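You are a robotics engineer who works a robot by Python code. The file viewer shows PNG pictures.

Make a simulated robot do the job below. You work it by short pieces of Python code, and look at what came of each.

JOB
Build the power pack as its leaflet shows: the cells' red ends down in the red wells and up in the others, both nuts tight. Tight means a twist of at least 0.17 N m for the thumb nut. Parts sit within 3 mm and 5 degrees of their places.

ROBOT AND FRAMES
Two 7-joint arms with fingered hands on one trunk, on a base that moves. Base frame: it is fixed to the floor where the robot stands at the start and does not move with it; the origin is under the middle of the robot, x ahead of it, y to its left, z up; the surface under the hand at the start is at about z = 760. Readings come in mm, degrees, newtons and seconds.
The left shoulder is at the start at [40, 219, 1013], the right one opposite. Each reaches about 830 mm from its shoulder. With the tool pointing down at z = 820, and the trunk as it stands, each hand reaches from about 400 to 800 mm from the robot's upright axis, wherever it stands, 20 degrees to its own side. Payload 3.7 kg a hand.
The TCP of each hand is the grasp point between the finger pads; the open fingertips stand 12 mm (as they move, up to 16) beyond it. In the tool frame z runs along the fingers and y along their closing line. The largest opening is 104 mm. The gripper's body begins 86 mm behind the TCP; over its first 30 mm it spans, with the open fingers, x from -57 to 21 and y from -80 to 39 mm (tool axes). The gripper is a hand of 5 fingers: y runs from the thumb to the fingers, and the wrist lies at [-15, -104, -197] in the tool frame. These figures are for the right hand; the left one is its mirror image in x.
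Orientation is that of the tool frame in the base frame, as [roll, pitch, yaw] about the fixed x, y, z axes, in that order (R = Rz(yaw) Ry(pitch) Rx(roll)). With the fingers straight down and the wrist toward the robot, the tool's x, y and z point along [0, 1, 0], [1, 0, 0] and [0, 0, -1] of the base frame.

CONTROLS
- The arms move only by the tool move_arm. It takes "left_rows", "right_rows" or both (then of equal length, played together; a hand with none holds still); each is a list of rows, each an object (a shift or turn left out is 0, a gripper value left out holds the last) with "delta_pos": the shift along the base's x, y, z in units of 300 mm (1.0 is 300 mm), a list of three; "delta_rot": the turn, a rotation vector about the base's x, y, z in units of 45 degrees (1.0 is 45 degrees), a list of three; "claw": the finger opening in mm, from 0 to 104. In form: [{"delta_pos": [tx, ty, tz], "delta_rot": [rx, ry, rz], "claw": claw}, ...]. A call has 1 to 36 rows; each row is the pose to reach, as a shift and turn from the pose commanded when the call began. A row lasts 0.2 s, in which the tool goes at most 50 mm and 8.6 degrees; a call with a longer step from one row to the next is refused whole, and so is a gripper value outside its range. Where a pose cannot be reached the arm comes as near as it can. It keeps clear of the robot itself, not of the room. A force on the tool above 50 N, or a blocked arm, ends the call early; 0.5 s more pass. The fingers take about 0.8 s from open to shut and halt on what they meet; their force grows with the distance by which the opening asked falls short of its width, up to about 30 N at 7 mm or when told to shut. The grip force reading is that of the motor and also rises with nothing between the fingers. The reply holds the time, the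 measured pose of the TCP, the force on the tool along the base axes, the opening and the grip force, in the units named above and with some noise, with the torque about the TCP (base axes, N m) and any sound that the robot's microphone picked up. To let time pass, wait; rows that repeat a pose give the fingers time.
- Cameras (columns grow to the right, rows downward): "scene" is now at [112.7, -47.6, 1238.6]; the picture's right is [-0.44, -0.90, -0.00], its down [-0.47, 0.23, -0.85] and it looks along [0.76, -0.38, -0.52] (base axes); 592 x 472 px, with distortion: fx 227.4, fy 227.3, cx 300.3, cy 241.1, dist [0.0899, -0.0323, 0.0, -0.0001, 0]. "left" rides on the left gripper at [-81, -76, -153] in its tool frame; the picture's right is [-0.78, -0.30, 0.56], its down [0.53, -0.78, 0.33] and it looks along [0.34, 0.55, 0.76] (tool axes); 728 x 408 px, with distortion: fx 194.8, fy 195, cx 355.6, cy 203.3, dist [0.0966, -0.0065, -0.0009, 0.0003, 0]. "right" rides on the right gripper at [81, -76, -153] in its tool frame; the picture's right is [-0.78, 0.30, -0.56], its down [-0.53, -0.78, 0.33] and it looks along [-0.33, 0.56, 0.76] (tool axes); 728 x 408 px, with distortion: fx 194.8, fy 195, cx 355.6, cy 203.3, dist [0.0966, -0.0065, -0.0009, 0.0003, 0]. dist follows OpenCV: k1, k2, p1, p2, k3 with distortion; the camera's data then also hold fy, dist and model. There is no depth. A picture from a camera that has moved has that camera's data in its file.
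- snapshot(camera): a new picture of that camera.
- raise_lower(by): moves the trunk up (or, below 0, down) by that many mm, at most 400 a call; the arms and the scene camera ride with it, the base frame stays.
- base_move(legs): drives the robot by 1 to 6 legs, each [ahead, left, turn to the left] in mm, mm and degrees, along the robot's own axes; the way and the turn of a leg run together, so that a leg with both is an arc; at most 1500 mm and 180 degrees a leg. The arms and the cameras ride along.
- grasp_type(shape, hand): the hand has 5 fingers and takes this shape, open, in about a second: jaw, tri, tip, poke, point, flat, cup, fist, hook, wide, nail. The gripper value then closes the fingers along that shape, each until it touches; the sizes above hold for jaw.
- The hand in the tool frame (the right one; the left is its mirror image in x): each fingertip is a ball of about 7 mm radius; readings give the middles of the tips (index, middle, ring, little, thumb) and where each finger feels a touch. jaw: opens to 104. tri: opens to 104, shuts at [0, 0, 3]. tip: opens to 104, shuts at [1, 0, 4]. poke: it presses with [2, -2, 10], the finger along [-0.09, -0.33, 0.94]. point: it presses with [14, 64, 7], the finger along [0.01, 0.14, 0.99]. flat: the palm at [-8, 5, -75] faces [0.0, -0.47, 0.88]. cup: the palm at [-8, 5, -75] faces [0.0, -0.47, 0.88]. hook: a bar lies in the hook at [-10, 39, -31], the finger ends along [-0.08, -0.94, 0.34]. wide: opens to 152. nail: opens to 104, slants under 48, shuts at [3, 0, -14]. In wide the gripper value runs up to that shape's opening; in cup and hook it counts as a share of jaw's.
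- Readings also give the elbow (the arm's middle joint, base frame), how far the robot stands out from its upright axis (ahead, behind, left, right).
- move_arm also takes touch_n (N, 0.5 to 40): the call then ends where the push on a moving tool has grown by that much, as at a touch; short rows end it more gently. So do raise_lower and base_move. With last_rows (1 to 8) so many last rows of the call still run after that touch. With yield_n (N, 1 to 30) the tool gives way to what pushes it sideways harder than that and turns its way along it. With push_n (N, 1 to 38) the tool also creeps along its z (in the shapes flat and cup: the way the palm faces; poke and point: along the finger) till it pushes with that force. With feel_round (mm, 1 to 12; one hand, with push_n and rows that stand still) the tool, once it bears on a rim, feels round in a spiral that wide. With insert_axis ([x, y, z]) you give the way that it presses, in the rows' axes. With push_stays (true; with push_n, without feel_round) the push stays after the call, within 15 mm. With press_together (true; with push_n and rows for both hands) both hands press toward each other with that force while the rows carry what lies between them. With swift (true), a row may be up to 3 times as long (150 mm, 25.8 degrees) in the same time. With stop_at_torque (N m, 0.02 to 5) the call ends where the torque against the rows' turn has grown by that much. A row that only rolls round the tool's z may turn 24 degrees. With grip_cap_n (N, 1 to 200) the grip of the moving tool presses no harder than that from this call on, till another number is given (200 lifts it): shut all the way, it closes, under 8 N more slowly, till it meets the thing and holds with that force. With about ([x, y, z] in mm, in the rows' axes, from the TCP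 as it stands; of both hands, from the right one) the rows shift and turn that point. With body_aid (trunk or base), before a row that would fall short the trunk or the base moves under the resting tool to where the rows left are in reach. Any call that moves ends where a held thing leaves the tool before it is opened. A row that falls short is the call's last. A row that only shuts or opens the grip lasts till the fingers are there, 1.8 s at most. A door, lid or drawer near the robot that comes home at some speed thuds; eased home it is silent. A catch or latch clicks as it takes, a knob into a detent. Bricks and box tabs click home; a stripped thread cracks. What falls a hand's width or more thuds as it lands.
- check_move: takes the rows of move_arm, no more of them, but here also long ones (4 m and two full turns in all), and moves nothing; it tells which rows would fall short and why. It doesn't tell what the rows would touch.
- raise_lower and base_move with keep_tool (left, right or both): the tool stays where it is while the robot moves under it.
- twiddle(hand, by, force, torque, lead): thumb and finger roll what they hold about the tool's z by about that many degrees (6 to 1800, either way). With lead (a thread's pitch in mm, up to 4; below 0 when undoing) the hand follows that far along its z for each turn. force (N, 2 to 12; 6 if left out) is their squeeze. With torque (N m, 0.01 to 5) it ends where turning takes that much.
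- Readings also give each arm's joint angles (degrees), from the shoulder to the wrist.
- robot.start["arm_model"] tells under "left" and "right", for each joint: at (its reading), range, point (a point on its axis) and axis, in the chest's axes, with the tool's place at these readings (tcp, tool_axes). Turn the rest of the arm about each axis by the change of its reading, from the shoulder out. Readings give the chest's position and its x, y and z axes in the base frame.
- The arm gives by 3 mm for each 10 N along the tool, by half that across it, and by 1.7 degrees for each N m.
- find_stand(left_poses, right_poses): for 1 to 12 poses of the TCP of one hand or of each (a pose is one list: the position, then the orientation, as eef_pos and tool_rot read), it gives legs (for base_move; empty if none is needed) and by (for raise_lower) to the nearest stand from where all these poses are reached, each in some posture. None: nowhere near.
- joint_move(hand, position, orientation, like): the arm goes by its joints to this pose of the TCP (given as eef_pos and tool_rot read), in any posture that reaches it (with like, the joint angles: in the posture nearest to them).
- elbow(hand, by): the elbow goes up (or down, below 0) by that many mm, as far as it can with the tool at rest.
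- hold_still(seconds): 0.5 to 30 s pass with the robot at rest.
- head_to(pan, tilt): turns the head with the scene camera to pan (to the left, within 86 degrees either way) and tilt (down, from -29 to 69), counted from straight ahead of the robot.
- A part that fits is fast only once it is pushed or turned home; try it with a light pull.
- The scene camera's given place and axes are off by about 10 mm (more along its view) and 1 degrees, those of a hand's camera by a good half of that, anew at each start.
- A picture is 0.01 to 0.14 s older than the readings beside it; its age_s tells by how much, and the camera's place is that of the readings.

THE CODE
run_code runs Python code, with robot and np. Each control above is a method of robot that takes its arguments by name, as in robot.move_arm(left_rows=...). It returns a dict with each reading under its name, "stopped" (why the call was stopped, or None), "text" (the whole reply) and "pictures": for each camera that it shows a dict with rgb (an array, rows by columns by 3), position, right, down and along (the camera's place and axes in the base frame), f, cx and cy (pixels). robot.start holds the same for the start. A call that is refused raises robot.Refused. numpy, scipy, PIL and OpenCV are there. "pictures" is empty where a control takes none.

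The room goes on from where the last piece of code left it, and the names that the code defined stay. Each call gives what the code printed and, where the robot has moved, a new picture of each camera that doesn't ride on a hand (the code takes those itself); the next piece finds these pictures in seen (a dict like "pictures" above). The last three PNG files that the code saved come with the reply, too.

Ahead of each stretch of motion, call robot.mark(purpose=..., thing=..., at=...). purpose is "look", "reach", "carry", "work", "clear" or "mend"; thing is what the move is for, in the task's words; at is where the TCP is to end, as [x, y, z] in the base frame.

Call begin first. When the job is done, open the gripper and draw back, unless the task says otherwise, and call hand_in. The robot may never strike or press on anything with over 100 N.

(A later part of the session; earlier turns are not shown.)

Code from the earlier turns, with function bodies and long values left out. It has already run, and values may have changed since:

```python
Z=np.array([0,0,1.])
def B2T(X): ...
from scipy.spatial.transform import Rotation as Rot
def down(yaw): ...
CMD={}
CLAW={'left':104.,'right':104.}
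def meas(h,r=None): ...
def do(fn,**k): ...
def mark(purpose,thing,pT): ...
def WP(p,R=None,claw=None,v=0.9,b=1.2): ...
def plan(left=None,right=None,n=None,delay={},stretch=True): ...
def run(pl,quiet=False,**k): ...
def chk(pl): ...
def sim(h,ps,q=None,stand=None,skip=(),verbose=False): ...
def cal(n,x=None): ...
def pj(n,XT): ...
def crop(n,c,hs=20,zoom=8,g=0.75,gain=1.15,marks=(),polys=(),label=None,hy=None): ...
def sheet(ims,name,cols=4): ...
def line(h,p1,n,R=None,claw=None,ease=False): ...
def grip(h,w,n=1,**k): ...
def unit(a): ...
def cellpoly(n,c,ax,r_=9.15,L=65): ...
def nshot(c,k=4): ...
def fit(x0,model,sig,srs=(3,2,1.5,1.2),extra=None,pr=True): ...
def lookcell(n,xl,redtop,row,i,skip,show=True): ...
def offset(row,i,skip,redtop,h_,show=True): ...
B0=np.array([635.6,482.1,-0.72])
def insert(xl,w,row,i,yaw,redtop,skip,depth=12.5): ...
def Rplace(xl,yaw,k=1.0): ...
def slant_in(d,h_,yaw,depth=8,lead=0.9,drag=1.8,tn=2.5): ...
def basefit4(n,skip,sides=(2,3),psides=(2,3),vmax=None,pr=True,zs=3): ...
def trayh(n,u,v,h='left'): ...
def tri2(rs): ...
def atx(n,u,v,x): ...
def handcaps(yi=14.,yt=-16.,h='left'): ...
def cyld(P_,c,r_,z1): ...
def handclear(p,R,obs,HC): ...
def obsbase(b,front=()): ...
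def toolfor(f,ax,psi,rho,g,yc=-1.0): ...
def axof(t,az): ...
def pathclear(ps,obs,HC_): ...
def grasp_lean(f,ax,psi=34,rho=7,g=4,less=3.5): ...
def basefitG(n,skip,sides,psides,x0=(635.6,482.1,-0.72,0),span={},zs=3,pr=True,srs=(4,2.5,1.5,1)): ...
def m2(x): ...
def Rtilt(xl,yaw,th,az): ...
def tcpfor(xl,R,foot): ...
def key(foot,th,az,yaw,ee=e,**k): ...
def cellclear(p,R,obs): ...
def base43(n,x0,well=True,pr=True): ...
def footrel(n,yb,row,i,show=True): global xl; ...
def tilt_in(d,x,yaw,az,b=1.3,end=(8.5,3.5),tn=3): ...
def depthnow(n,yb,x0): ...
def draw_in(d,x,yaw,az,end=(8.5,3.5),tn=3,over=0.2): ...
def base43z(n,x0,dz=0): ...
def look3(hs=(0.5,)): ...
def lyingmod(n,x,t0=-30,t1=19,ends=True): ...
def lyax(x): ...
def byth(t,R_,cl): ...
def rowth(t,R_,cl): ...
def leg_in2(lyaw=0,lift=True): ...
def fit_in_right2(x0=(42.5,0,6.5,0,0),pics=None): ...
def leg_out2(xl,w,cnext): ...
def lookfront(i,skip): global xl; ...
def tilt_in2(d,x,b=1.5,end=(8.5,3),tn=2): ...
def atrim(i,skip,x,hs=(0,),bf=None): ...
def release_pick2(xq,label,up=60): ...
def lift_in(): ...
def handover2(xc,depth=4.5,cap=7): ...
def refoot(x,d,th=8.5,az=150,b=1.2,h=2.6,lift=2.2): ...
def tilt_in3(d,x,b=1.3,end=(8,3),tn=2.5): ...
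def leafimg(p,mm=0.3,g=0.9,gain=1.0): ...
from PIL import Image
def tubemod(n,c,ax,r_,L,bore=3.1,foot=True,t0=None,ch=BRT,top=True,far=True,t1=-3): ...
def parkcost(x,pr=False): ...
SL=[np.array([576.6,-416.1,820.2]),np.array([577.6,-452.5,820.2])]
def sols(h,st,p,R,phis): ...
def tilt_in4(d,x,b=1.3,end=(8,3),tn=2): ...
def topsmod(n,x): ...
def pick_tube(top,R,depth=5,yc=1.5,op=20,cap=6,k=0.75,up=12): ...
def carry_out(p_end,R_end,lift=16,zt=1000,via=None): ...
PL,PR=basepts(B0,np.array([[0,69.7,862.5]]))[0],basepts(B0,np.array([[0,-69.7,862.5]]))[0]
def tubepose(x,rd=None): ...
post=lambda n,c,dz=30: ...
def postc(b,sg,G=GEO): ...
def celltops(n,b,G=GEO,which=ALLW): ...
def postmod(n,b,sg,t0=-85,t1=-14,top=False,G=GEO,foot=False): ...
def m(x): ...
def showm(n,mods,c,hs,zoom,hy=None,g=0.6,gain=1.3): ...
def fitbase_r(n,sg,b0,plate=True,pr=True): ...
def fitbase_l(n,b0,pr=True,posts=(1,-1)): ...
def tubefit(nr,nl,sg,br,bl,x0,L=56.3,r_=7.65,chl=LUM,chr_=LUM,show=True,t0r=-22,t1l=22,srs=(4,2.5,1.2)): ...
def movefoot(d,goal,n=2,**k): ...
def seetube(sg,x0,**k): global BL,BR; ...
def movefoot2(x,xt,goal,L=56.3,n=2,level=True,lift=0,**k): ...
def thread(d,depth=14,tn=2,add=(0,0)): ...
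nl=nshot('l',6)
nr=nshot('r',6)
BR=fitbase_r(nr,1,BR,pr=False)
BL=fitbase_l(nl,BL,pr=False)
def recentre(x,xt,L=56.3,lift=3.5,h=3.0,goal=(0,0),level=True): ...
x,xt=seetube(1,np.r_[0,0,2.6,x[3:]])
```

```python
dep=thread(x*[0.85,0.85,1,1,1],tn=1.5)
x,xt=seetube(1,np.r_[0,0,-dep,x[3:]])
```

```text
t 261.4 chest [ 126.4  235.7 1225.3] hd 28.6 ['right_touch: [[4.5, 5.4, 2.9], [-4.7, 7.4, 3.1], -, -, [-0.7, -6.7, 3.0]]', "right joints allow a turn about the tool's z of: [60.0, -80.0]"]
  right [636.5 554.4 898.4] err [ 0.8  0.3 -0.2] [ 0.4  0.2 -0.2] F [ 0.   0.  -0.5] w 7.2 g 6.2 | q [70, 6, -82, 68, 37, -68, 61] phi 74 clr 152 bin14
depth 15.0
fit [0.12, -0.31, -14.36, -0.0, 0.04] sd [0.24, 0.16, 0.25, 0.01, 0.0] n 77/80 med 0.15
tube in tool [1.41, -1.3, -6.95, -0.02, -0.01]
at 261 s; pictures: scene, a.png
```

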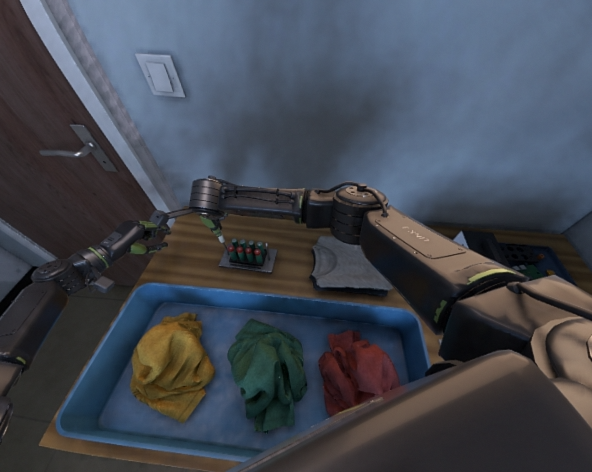

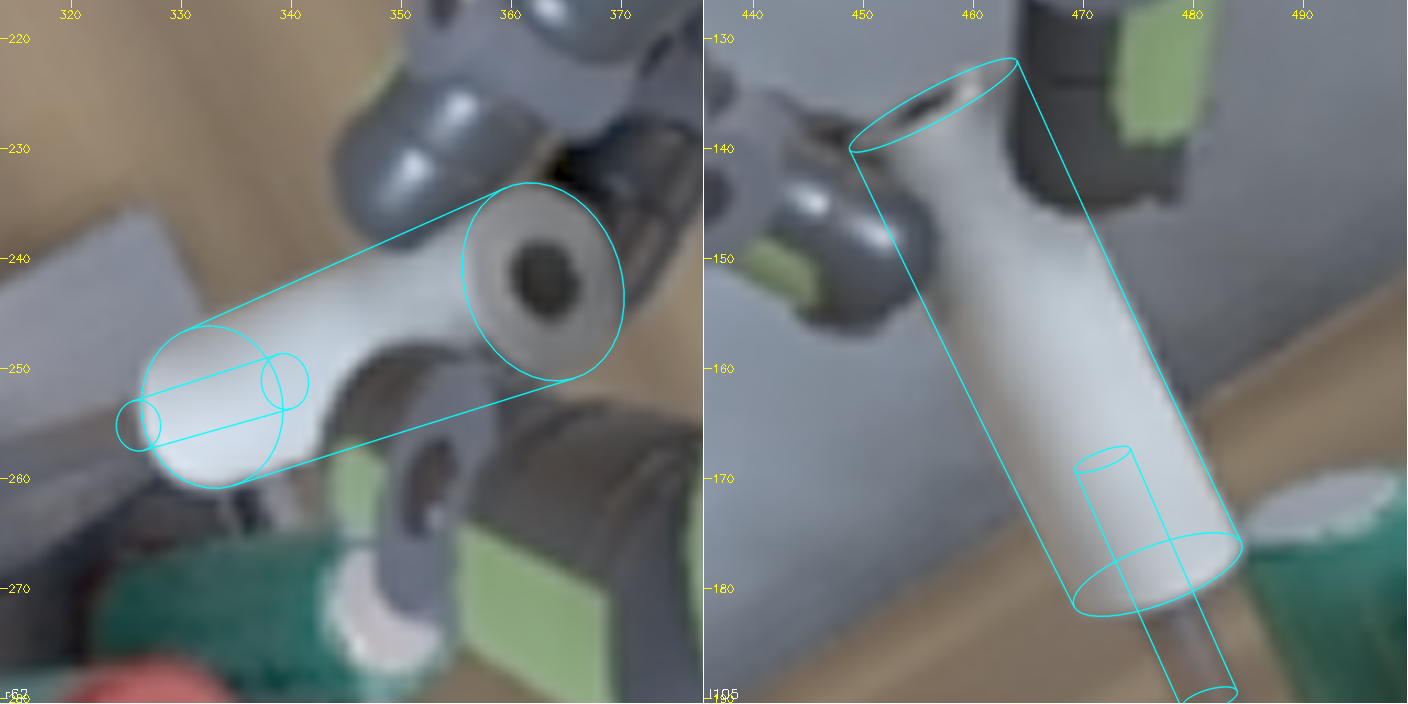

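```python
def tricaps(yi=10.,yt=-12.5):
    di=yi-11.5;dt=yt+15;C=[]
    for nm,xx,xm in (('i',9,10),('m',-9,-8)):
        C+=[(nm+'tip',(xx,yi,4),(xx,yi+9.5,-10),7.3),(nm+'nail',(xx,yi+3,8),(xx,yi+4,9),3.5),(nm+'dip',(xx-2,yi+9.5,-10),(xx+2,yi+9.5,-10),7.6),(nm+'mid',(xx,yi+9.5,-10),((xx+xm)/2,29+di*.6,-34),8),(nm+'pro',((xx+xm)/2,29+di*.6,-34),(xm,33,-82),10)]
    C+=[('rmid',(-24,-7,-45),(-26,17,-37),8.5),('rpro',(-26,17,-37),(-28,26,-85),9.5),('lmid',(-38,-8,-54),(-42,12,-46),8.5),('palm',(10,5,-82),(-35,5,-82),10),
       ('ttip',(0,yt,2.5),(1,yt-10,-16),7.8),('tnail',(-3,yt-4.5,9.5),(3,yt-4.5,9.5),2.8),('tip_',(3,yt-10,-16),(-1,yt-10,-16),9.5),('tpro',(1,yt-10,-16),(3,-36+dt*.4,-50),10.5),('tmet',(3,-36+dt*.4,-52),(5,-30,-100),18)]
    N=[];Pp=[];Rr=[]
    for nme,a,b,r_ in C:
        a=np.array(a,float);b=np.array(b,float);k=max(2,int(np.linalg.norm(b-a)/2.5)+1)
        for t in np.linspace(0,1,k): N.append(nme);Pp.append(a+(b-a)*t);Rr.append(r_)
    return N,np.array(Pp),np.array(Rr)
OBc=obsbase(B0,(0,1,2,3))[2:]
for P_,nm in ((PL,'L'),(PR,'R')):
    print(nm,[(yw_,'%.1f%s%s'%handclear(np.r_[P_[:2],821],down(yw_),OBc,tricaps(17,-18))) for yw_ in (-20,-10,0,10,20,35)])
p0,R=CMD['right'];z0=meas('right')[0][2]
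pl=plan(right=[WP(p0+[0,-1.6,-25],down(25),v=0.5),WP(p0+[0,-1.6,-55],down(5),v=0.5),WP(p0+[0,-1.6,-73],down(3),v=0.3)]);sim('right',pl['right']);chk(pl)
```

```text
L [(-20, '-6.0b0mdip'), (-10, '-1.0b0mdip'), (0, '2.6b0mtip'), (10, '5.9b0mtip'), (20, '1.6f0tip_'), (35, '-5.5f0tip_')]
R [(-20, '0.4f3tip_'), (-10, '5.1f3tip_'), (0, '2.2b3itip'), (10, '-1.7b3idip'), (20, '-6.7b3idip'), (35, '-12.1b3idip')]
 sim right 9 rows: clr 93 bin14 @8 lim 15@8 err 0.0 dq 4 end [63, -8, -83, 46, 26, -75, 89] phi 70
9 rows; every row is in reach
at 261 s; pictures: scene
```

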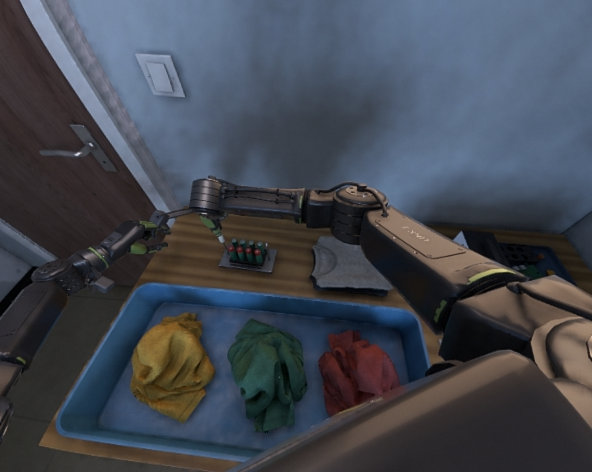

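```python
pl=plan(right=[WP(p0+[0,-1.6,-25],down(24),v=0.5),WP(p0+[0,-1.6,-55],down(11),v=0.5),WP(p0+[0,-1.6,-73],down(10),v=0.3)])
r=run(pl)
nl=nshot('l',4);nr=nshot('r',4)
sheet([crop(nr,(345,255),45,8,hy=45,g=0.6,gain=1.2),crop(nl,(490,195),60,6,hy=60,g=0.6,gain=1.2)],'a.png',2)
```

```text
t 263.6 chest [ 126.1  236.1 1224.9] hd 28.6 ['right_touch: [[5.0, 4.8, 4.3], [-5.8, 6.9, 4.0], -, -, [-0.4, -6.3, 2.6]]', "right joints allow a turn about the tool's z of: [20.0, -90.0]"]
  right [636.7 551.7 826.6] err [ 1.  -0.9  1. ] [0.2 0.1 0.1] F [-0.3  1.2  0.1] w 6.4 g 4.9 | q [64, -4, -84, 51, 27, -72, 84] phi 71 clr 97 bin14
at 264 s; pictures: scene, a.png
```

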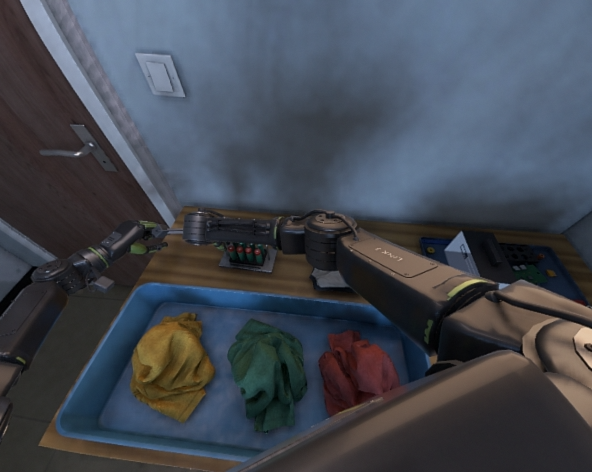

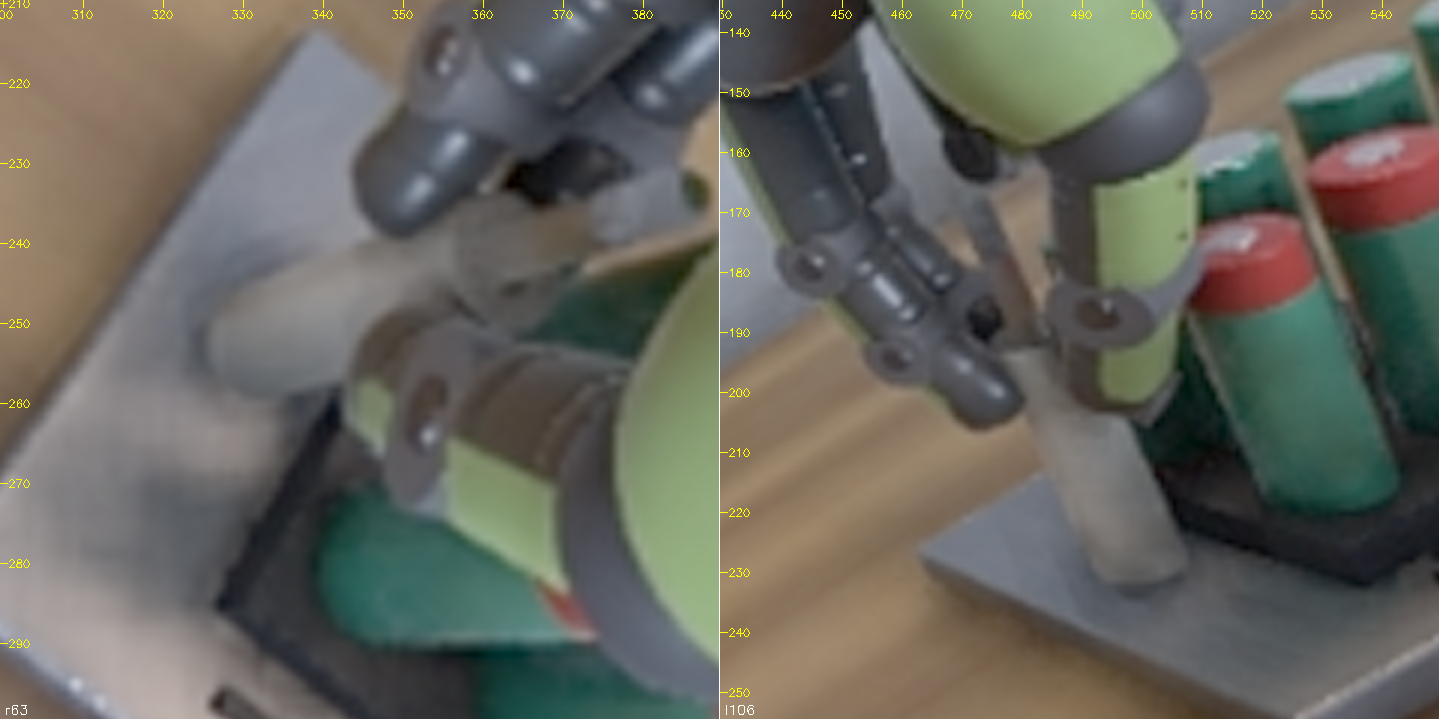

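```python
def go_back(p_end,R_end,claw,up=75,via=None,zt=1000,hi=95):
    p0,R0_=CMD['right']
    w=[WP(p0+[0,0,up],v=0.6,b=0.4)]+(via or [WP((660,200,zt-10),down(-10)),WP((665,-130,zt),down(-55))])+[WP(np.array(p_end)+[8,25,hi],R_end),WP(p_end,R_end,claw,v=0.6)]
    return plan(right=w)
mark('clear','first sleeve on its post',CMD['right'][0]+[0,0,75])
do('move_arm',right_rows=[{'claw':19.}]);CLAW['right']=19.
pl=go_back(SL[1]+[0,1.5,26],down(-90),20);sim('right',pl['right']);chk(pl)
mark('reach','second sleeve',SL[1]-[0,0,5])
r=run(pl)
n=nshot('r',6);nl=nshot('l',6)
sl=fit(SL[1],lambda x:tubemod(n,np.array(x),Z,7.66,56.3,3.4,far=True),[4,4,1.5],srs=(4,2.5,1.2));print(sl-SL[1])
sheet([crop(n,pj(n,sl-[0,0,25])[0],30,12,hy=25,polys=cellpoly(n,sl,Z,7.66,56.3)),crop(nl,(490,195),60,6,hy=50,g=0.6,gain=1.2)],'a.png',2)
```

```text
sim right 29 rows: clr 73 shelf5 @22 lim 12@9 err 0.1 dq 12 end [55, 101, -114, 65, 75, -40, 106] phi 146
29 rows; every row is in reach
t 271.8 chest [ 124.   231.8 1225.4] hd 28.6 ["right joints allow a turn about the tool's z of: [50.0, -90.0]"]
  right [ 576.9 -449.8  847.1] err [-0.7  1.2  0.9] [ 0.3 -0.4 -0.1] F [-0.7  1.2  0.4] w 20.1 g 0.2 | q [61, 102, -117, 66, 72, -42, 106] phi 143 clr 69 leaf10
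fit [577.41, -453.59, 819.84] sd [0.48, 0.43, 1.01] n 63/64 med 0.07
[-0.2 -1.1 -0.4]
at 272 s; pictures: scene, a.png
```

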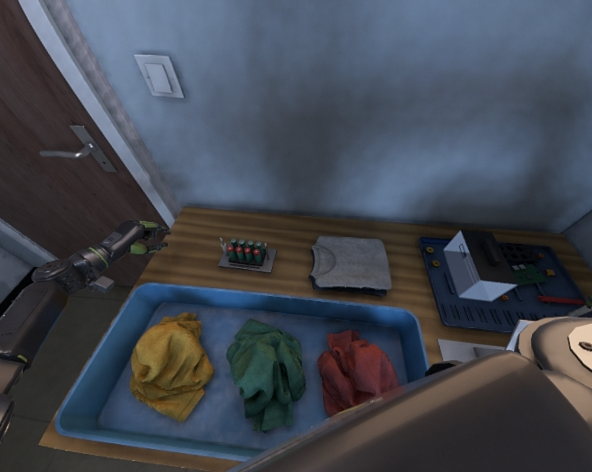

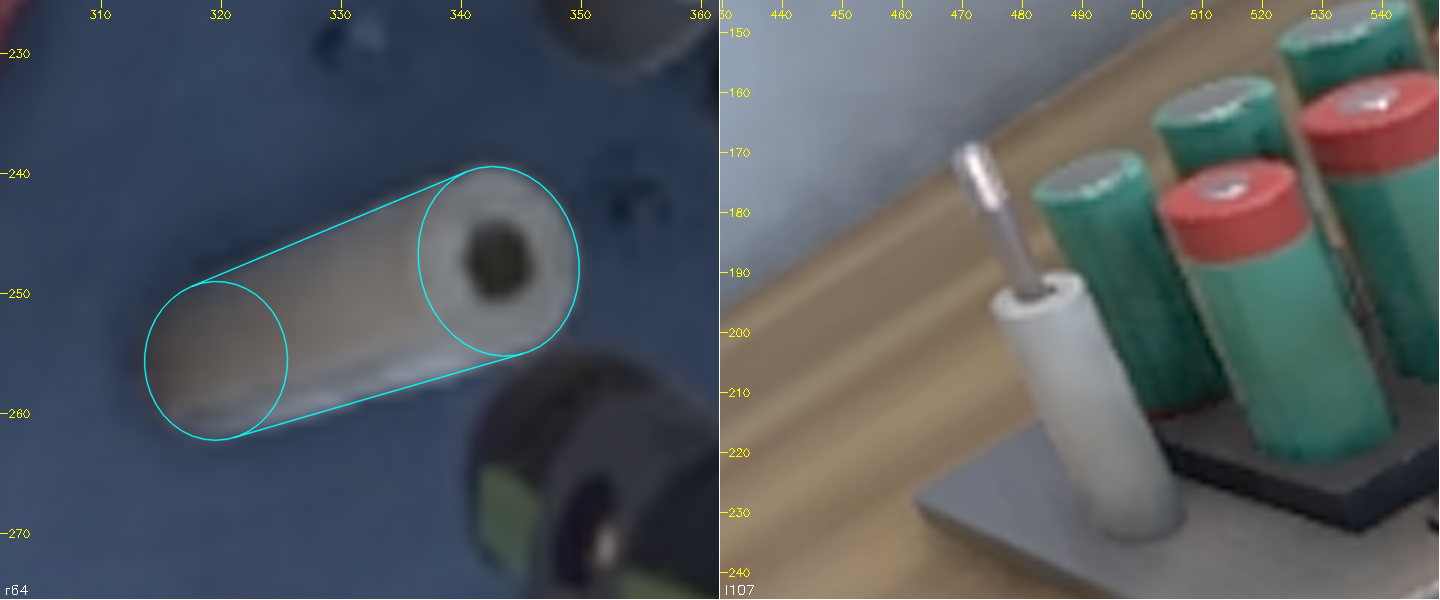

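```python
r=pick_tube(sl+[0,0,0.2],down(-90),depth=5.5,yc=1.2)
n=nshot('r',5)
x=fit(sl,lambda x:tubemod(n,np.array(x),Z,7.66,56.3,3.4,far=True),[4,4,1.5],srs=(4,2.5,1.2));p,R=meas('right');t_=R.T@(x-p);print('top in tool',t_)
if not r['stopped'] and abs(t_[0])<2.5 and abs(t_[1]-1)<2.5:
    r=grip('right',0,grip_cap_n=6)
    t=r.get('right_touch')
    if t and all(t[k] is not None for k in (0,1,4)):
        PR=postc(np.r_[B0,0],-1);PL=postc(np.r_[B0,0],1)
        pl=carry_out(PR+[-1,-2,10+51],down(-6),via=[WP((665,-130,1000),down(-55)),WP((660,200,995),down(-15))]);sim('right',pl['right'])
        mark('carry','second sleeve onto the right post',PR+[0,0,-36])
        r=run(pl)
        nl=nshot('l',8);nr=nshot('r',8);xt=np.array([0,0,-5.5,-0.01,-0.02]);ct,ax=tubepose(xt)
        sheet([crop(n,pj(n,PR+[0,0,10])[0],60,7,hy=60,g=0.6,gain=1.3,polys=cellpoly(n,ct,ax,7.6,56.3)+post(n,PR)) for n in (nr,nl)],'a.png',2)
```

```text
t 273.5 chest [ 124.3  231.8 1225.3] hd 28.6 ["right joints allow a turn about the tool's z of: [40.0, -90.0]"]
  right [ 579.5 -454.7  813.4] err [ 1.7 -1.4 -0.5] [ 0.4 -0.4 -0.1] F [ 0.4 -0.4  0.6] w 20.1 g 0.0 | q [59, 96, -124, 60, 78, -35, 108] phi 153 clr 58 leaf9
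fit [576.66, -453.2, 819.92] sd [0.44, 0.39, 0.78] n 56/64 med 0.08
top in tool [-2.8 -1.5 -6.5]
at 274 s; pictures: scene
```

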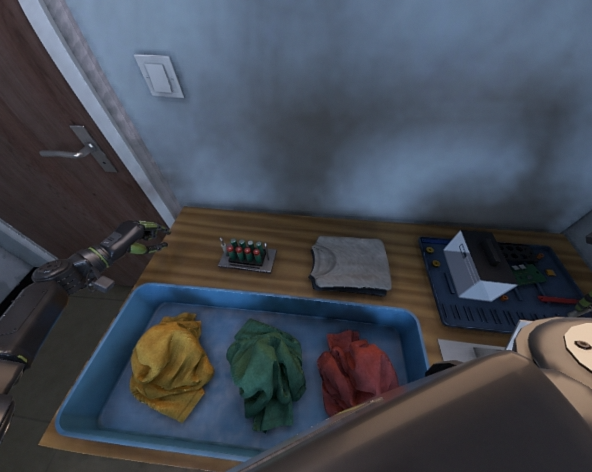

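```python
run(line('right',CMD['right'][0]+R@[-2.6,-2.2,0],1),quiet=True)
n=nshot('r',5)
x=fit(sl,lambda x:tubemod(n,np.array(x),Z,7.66,56.3,3.4,far=True),[4,4,1.5],srs=(4,2.5,1.2));p,R=meas('right');t_=R.T@(x-p);print('top in tool',t_)
if abs(t_[0])<2.5 and abs(t_[1]-1)<2.5:
    r=grip('right',0,grip_cap_n=6)
    t=r.get('right_touch')
    if t and all(t[k] is not None for k in (0,1,4)):
        PR=postc(np.r_[B0,0],-1);PL=postc(np.r_[B0,0],1)
        pl=carry_out(PR+[-1,-2,10+51],down(-6),via=[WP((665,-130,1000),down(-55)),WP((660,200,995),down(-15))]);sim('right',pl['right'])
        mark('carry','second sleeve onto the right post',PR+[0,0,-36])
        r=run(pl)
        nl=nshot('l',8);nr=nshot('r',8);xt=np.array([0,0,-6,-0.01,-0.02]);ct,ax=tubepose(xt)
        sheet([crop(n,pj(n,PR+[0,0,10])[0],60,7,hy=60,g=0.6,gain=1.3,polys=cellpoly(n,ct,ax,7.6,56.3)+post(n,PR)) for n in (nr,nl)],'a.png',2)
```

```text
fit [576.85, -452.21, 820.2] sd [0.38, 0.35, 0.71] n 63/64 med 0.07
top in tool [ 2.   1.5 -4. ]
t 275.2 chest [ 124.1  231.7 1225.3] hd 28.6 ['left_mean force: [-0.19, -0.02, -0.12]', 'right_mean force: [-0.16, 0.15, 0.26]', 'right_touch: [[6.6, 5.4, 4.2], [-2.7, 3.2, 4.4], -, -, [2.5, -6.4, 3.8]]', "right joints allow a turn about the tool's z of: [40.0, -90.0]"]
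  right [ 575.1 -450.7  816. ] err [-0.1  0.4  2.1] [ 0.3 -0.4 -0.1] F [-0.9 -0.4 -0.3] w 6.5 g 4.4 | q [59, 97, -123, 62, 76, -36, 110] phi 152 clr 57 leaf9
 sim right 26 rows: clr 61 leaf9 @0 lim 7@20 err 0.1 dq 8 end [67, 20, -80, 93, 32, -101, 100] phi 74
t 280.9 chest [ 125.1  235.2 1226.3] hd 28.6 ['right_touch: [[7.3, 5.9, 4.6], -, -, -, [2.0, -7.4, 3.6]]', "right joints allow a turn about the tool's z of: [100.0, -190.0]"]
  right [633.2 412.7 922.2] err [-0.5  2.6  0.5] [0.1 0.2 0.1] F [ 0.3 -0.9 -0.2] w 6.4 g 3.3 | q [68, 21, -81, 94, 33, -101, 101] phi 74 clr 155 bin14
at 281 s; pictures: scene, a.png
```

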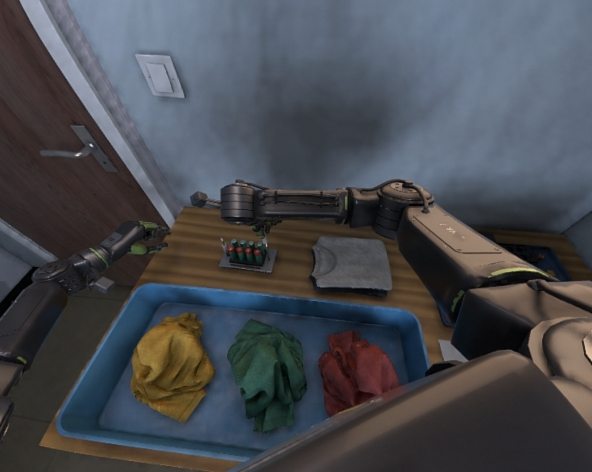

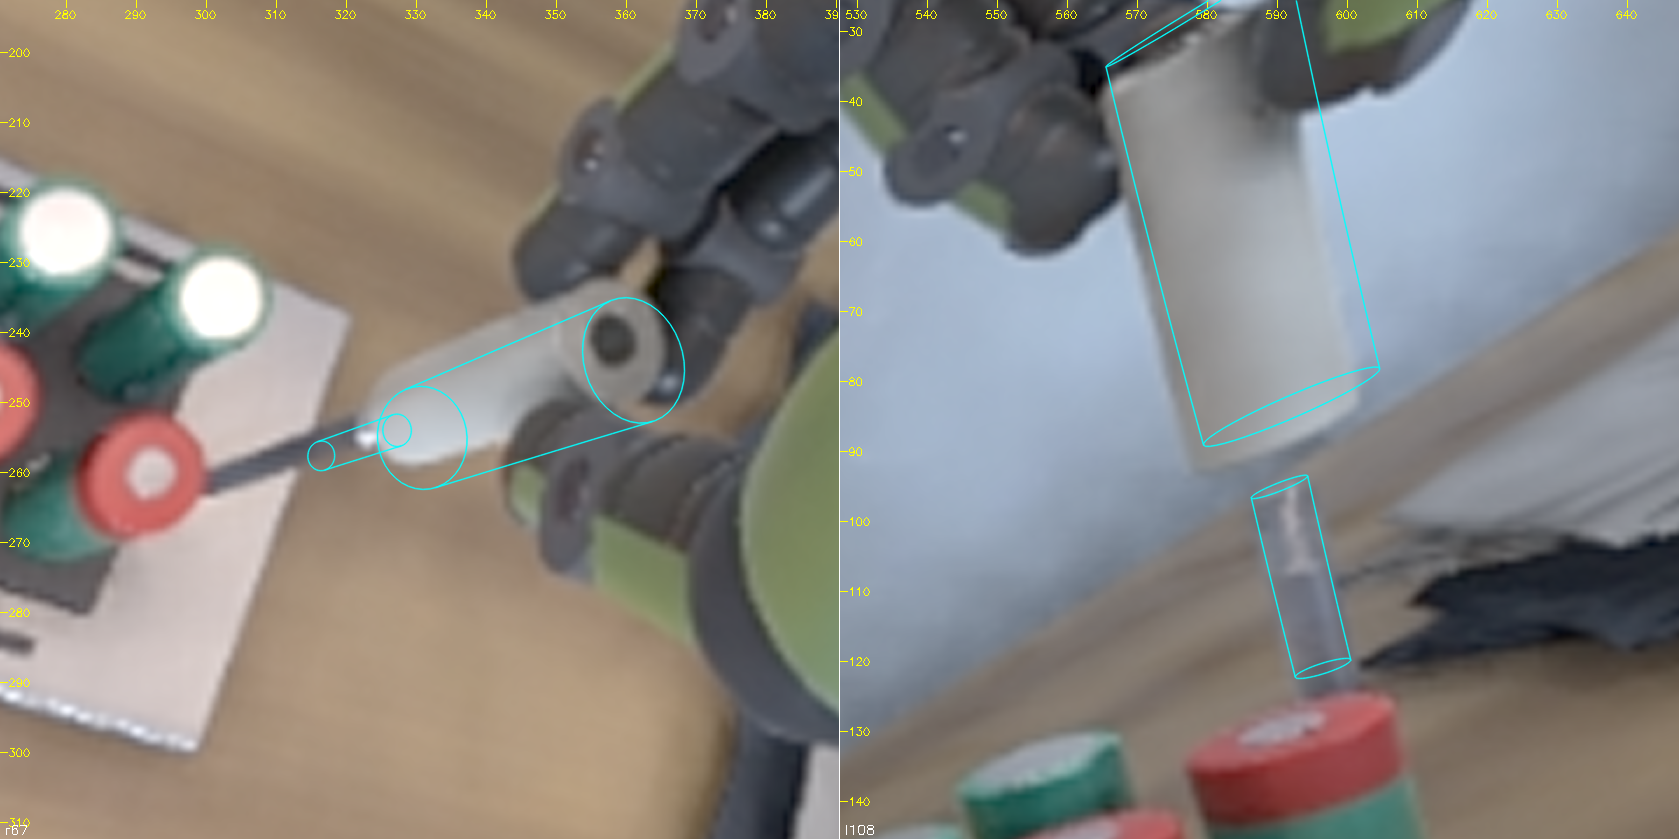

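```python
BR=fitbase_r(nr,-1,np.array([634.5,482.4,-0.85,2]));BL=fitbase_l(nl,BL)
xt=np.array([4,0.5,-4,0,0.]);ct,ax=tubepose(xt);x0=np.r_[ct-ax*56.3-postc(BR,-1),0,0];print(x0)
x,xt=tubefit(nr,nl,-1,BR,BL,x0,chr_=(-0.6,0.3,1),srs=(6,4,2.5,1.2))
```

```text
fit [637.57, 482.84, -0.87, 2.24] sd [0.11, 0.1, 0.08, 0.46] n 162/172 med 0.18
fit [636.02, 481.39, -0.67, -1.28] sd [0.33, 0.36, 0.08, 0.23] n 123/176 med 0.15
[-2.6  3.8  7.   0.   0. ]
fit [-1.97, 2.12, 9.63, -0.01, 0.03] sd [0.21, 0.25, 0.22, 0.01, 0.01] n 68/80 med 0.15
tube in tool [3.98, 0.31, -6.64, -0.03, 0.02]
at 281 s; pictures: a.png
```

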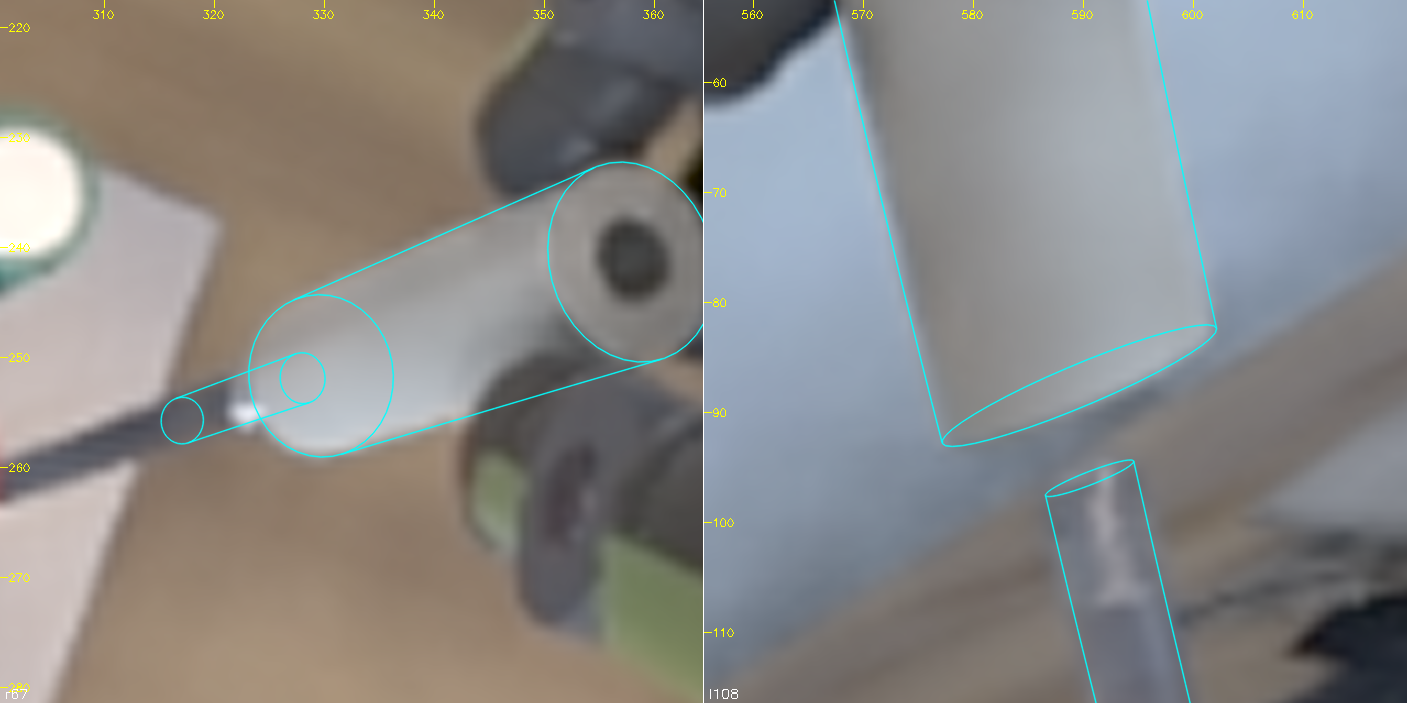

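```python
def fitbase_l(n,b0,pr=True):
    return fit(b0,lambda b:celltops(n,b)+postmod(n,b,1,-28,-14)+postmod(n,b,-1,-22,-14),[.7,.7,.1,.7],srs=(2.5,1.2),pr=pr)
LC={}
bl=fitbase_l('l107',BL)
for sg in (1,-1):
    cam=B2T(cal('l107')['position']);dv=unit((postc(bl,sg)-cam)*[1,1,0]);lat=np.cross(dv,Z)
    def m(y):
        b=bl+np.r_[lat[:2]*y[0],0,y[1]];c=postc(b,sg);X=c+np.outer(np.linspace(-1.2,1.2,5),lat)+dv*2
        return postmod('l107',b,sg,-24,-13)+[('l107',X,X+Z,(0.3,0.3,0.6),1,6)]
    y=fit([0,0],m,[2,2],srs=(2.5,1.5));LC[sg]=np.r_[lat[:2]*y[0],0,y[1]]
print(LC)
sheet([crop('l107',pj('l107',postc(bl,sg)-[0,0,8])[0],18,16,g=0.6,gain=1.2,polys=post('l107',postc(bl+LC[sg],sg))) for sg in (1,-1)],'b.png',2)
```

```text
fit [636.78, 481.81, -0.7, -0.12] sd [0.31, 0.31, 0.08, 0.2] n 148/176 med 0.14
fit [-0.04, -0.06] sd [0.11, 0.37] n 36/37 med 0.11
fit [-0.03, -0.3] sd [0.07, 0.38] n 37/37 med 0.15
{1: array([ 0. ,  0. ,  0. , -0.1]), -1: array([ 0. ,  0. ,  0. , -0.3])}
at 281 s; pictures: b.png
```

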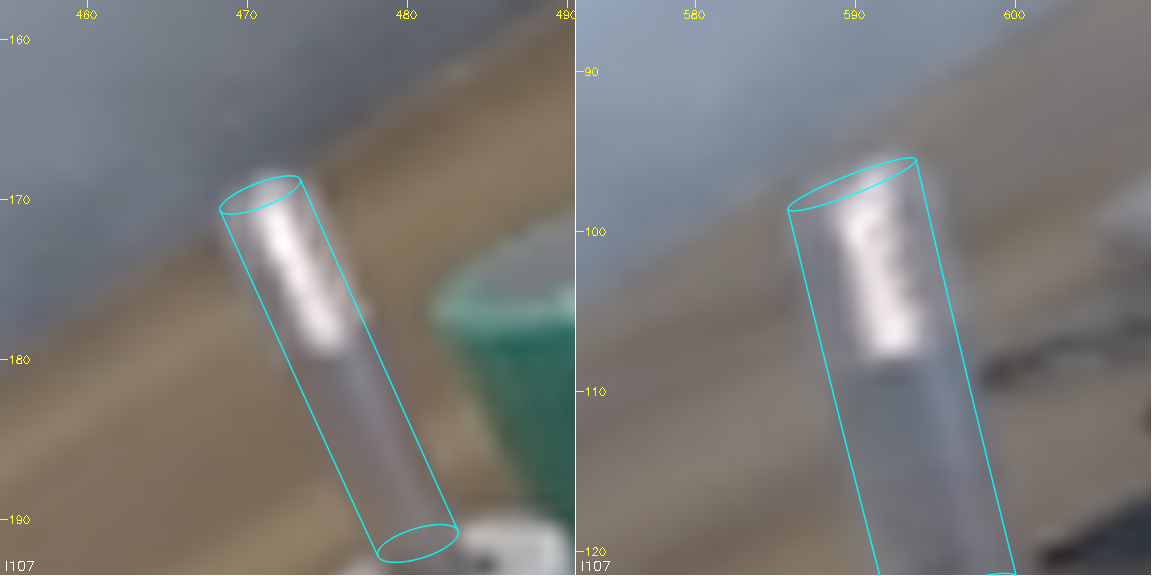

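```python
BL=bl
r=movefoot(x,[0,0.2,4.5])
CH=dict(chr_=(-0.6,0.3,1))
x,xt=seetube(-1,np.r_[0,0,4,x[3:]],**CH)
```

```text
t 282.3 chest [ 125.1  235.3 1226.2] hd 28.6 ['right_touch: [[7.2, 6.2, 4.1], -, -, -, [1.7, -6.7, 2.8]]', "right joints allow a turn about the tool's z of: [100.0, -190.0]"]
  right [636.5 407.4 917.4] err [ 0.8 -0.8  0.8] [0.3 0.1 0. ] F [-0.7 -0.1  0.1] w 5.6 g 3.2 | q [67, 21, -81, 94, 33, -100, 101] phi 74 clr 152 bin14
fit [-0.24, -2.34, 4.18, 0.01, 0.04] sd [0.2, 0.26, 0.21, 0.0, 0.01] n 73/80 med 0.1
tube in tool [5.77, -1.34, -5.36, -0.05, -0.01]
at 282 s; pictures: scene, a.png
```

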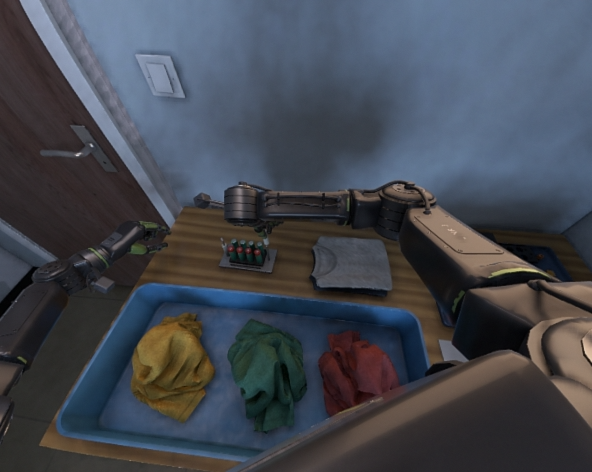

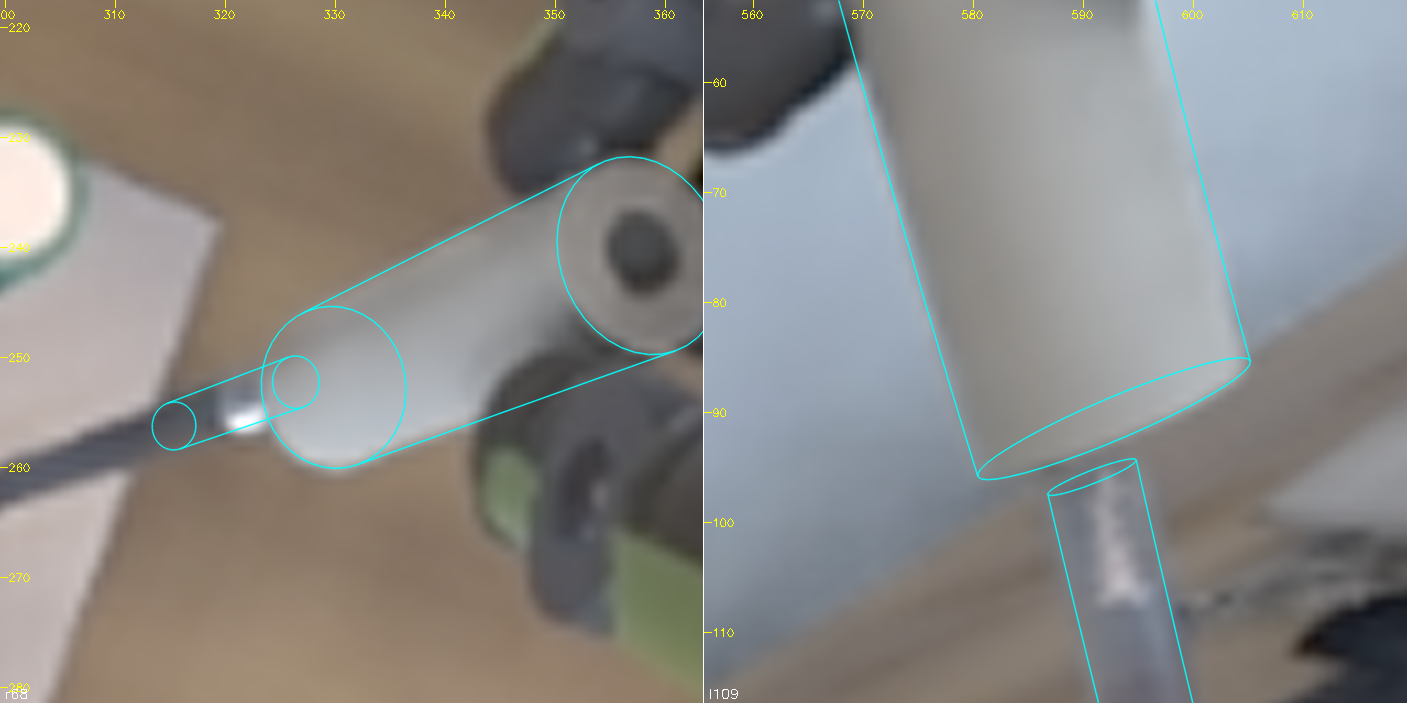

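```python
r=movefoot(x,[0,0,3],n=1,quiet=True)
x,xt=seetube(-1,np.r_[0,0,3,x[3:]],**CH)
if np.hypot(x[0],x[1])<1.6:
    dep=thread(x*[0.85,0.85,1,1,1],tn=1.5)
    x,xt=seetube(-1,np.r_[0,0,-dep,x[3:]],**CH)
```

```text
fit [-1.15, 0.33, 3.15, 0.02, 0.03] sd [0.18, 0.24, 0.21, 0.0, 0.01] n 76/80 med 0.09
tube in tool [5.57, -0.76, -6.91, -0.04, -0.01]
t 284.1 chest [ 125.1  235.3 1226.2] hd 28.6 ['right_touch: [[6.6, 5.3, 3.8], -, -, -, [1.3, -7.4, 2.8]]', "right joints allow a turn about the tool's z of: [100.0, -180.0]"]
  right [637.2 409.5 897.9] err [ 0.3 -0.7 -0.3] [0.4 0.2 0. ] F [-0.8 -0.7 -0.1] w 5.6 g 3.4 | q [66, 21, -82, 92, 31, -98, 101] phi 74 clr 138 bin14
depth 14.0
fit [0.47, -0.67, -14.6, 0.03, 0.04] sd [0.17, 0.21, 0.24, 0.0, 0.01] n 73/80 med 0.08
tube in tool [7.06, -0.59, -6.08, -0.05, -0.03]
at 284 s; pictures: scene, a.png
```

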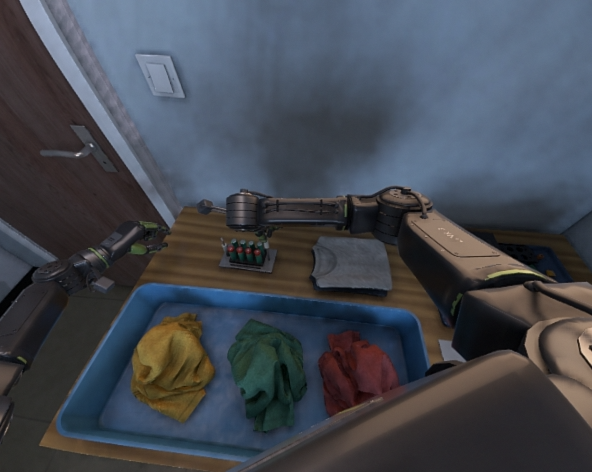

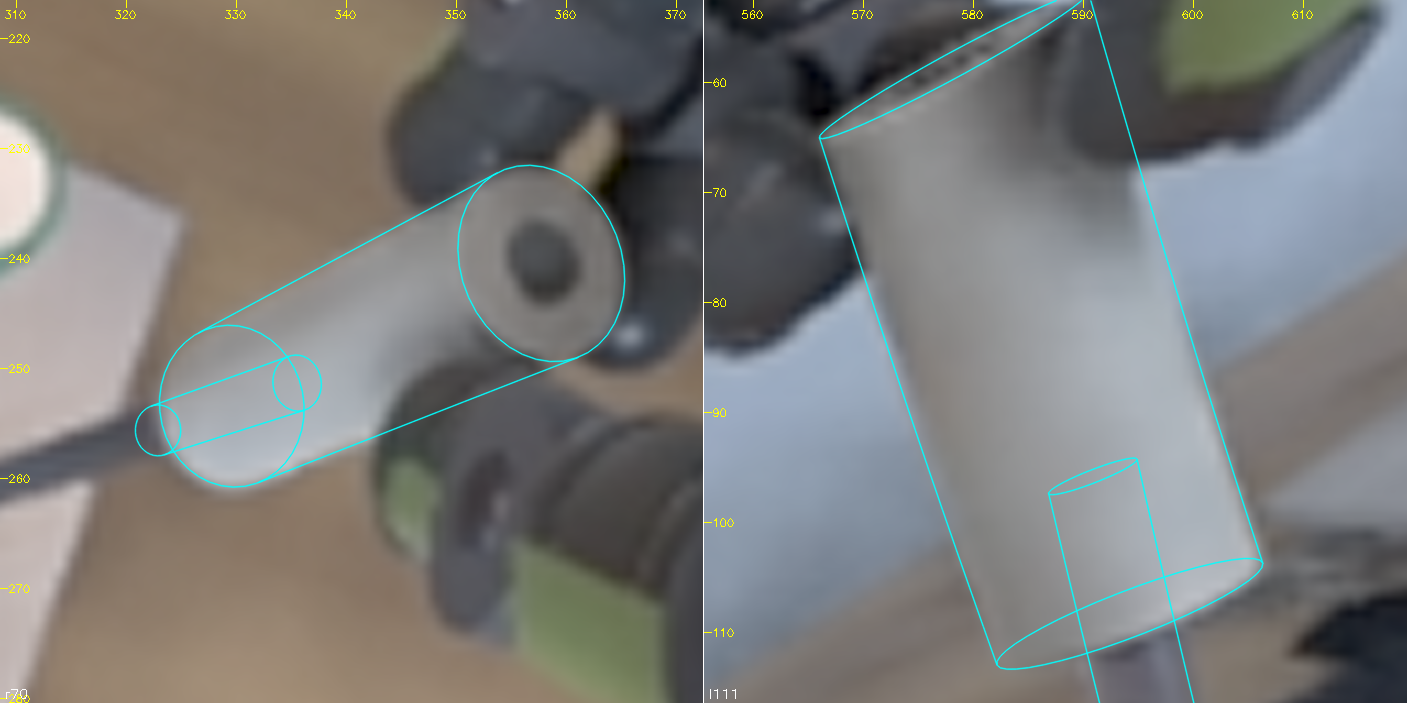

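```python
p0,R=CMD['right']
pl=plan(right=[WP(p0+[-1.8,-1.5,-25],v=0.5),WP(p0+[-2,-1.7,-73],v=0.4)]);sim('right',pl['right'])
r=run(pl)
mark('clear','second sleeve on its post',CMD['right'][0]+[0,0,75])
r=do('move_arm',right_rows=[{'claw':21.}]);CLAW['right']=21.
nl=nshot('l',4);nr=nshot('r',4)
sheet([crop(nr,(335,255),45,8,hy=45,g=0.6,gain=1.2),crop(nl,(560,150),90,4,hy=90,g=0.6,gain=1.2)],'a.png',2)
Image.fromarray(crop('r64',(220,190),190,3,hy=170,g=0.55,gain=1.5)).save('b.png')
```

```text
sim right 5 rows: clr 90 bin14 @4 lim 18@0 err 0.1 dq 2 end [60, 19, -86, 84, 26, -90, 104] phi 75
t 285.6 chest [ 125.2  236.5 1224.4] hd 28.6 ['right_touch: [[7.2, 5.8, 4.0], -, -, -, [2.0, -6.9, 2.3]]', "right joints allow a turn about the tool's z of: [80.0, -80.0]"]
  right [634.8 407.8 826.1] err [-0.1 -0.8  0.9] [0.4 0.1 0. ] F [ 0.8  0.8 -0.4] w 5.8 g 3.0 | q [60, 19, -86, 86, 26, -90, 104] phi 75 clr 90 bin14
at 287 s; pictures: scene, a.png, b.png
```

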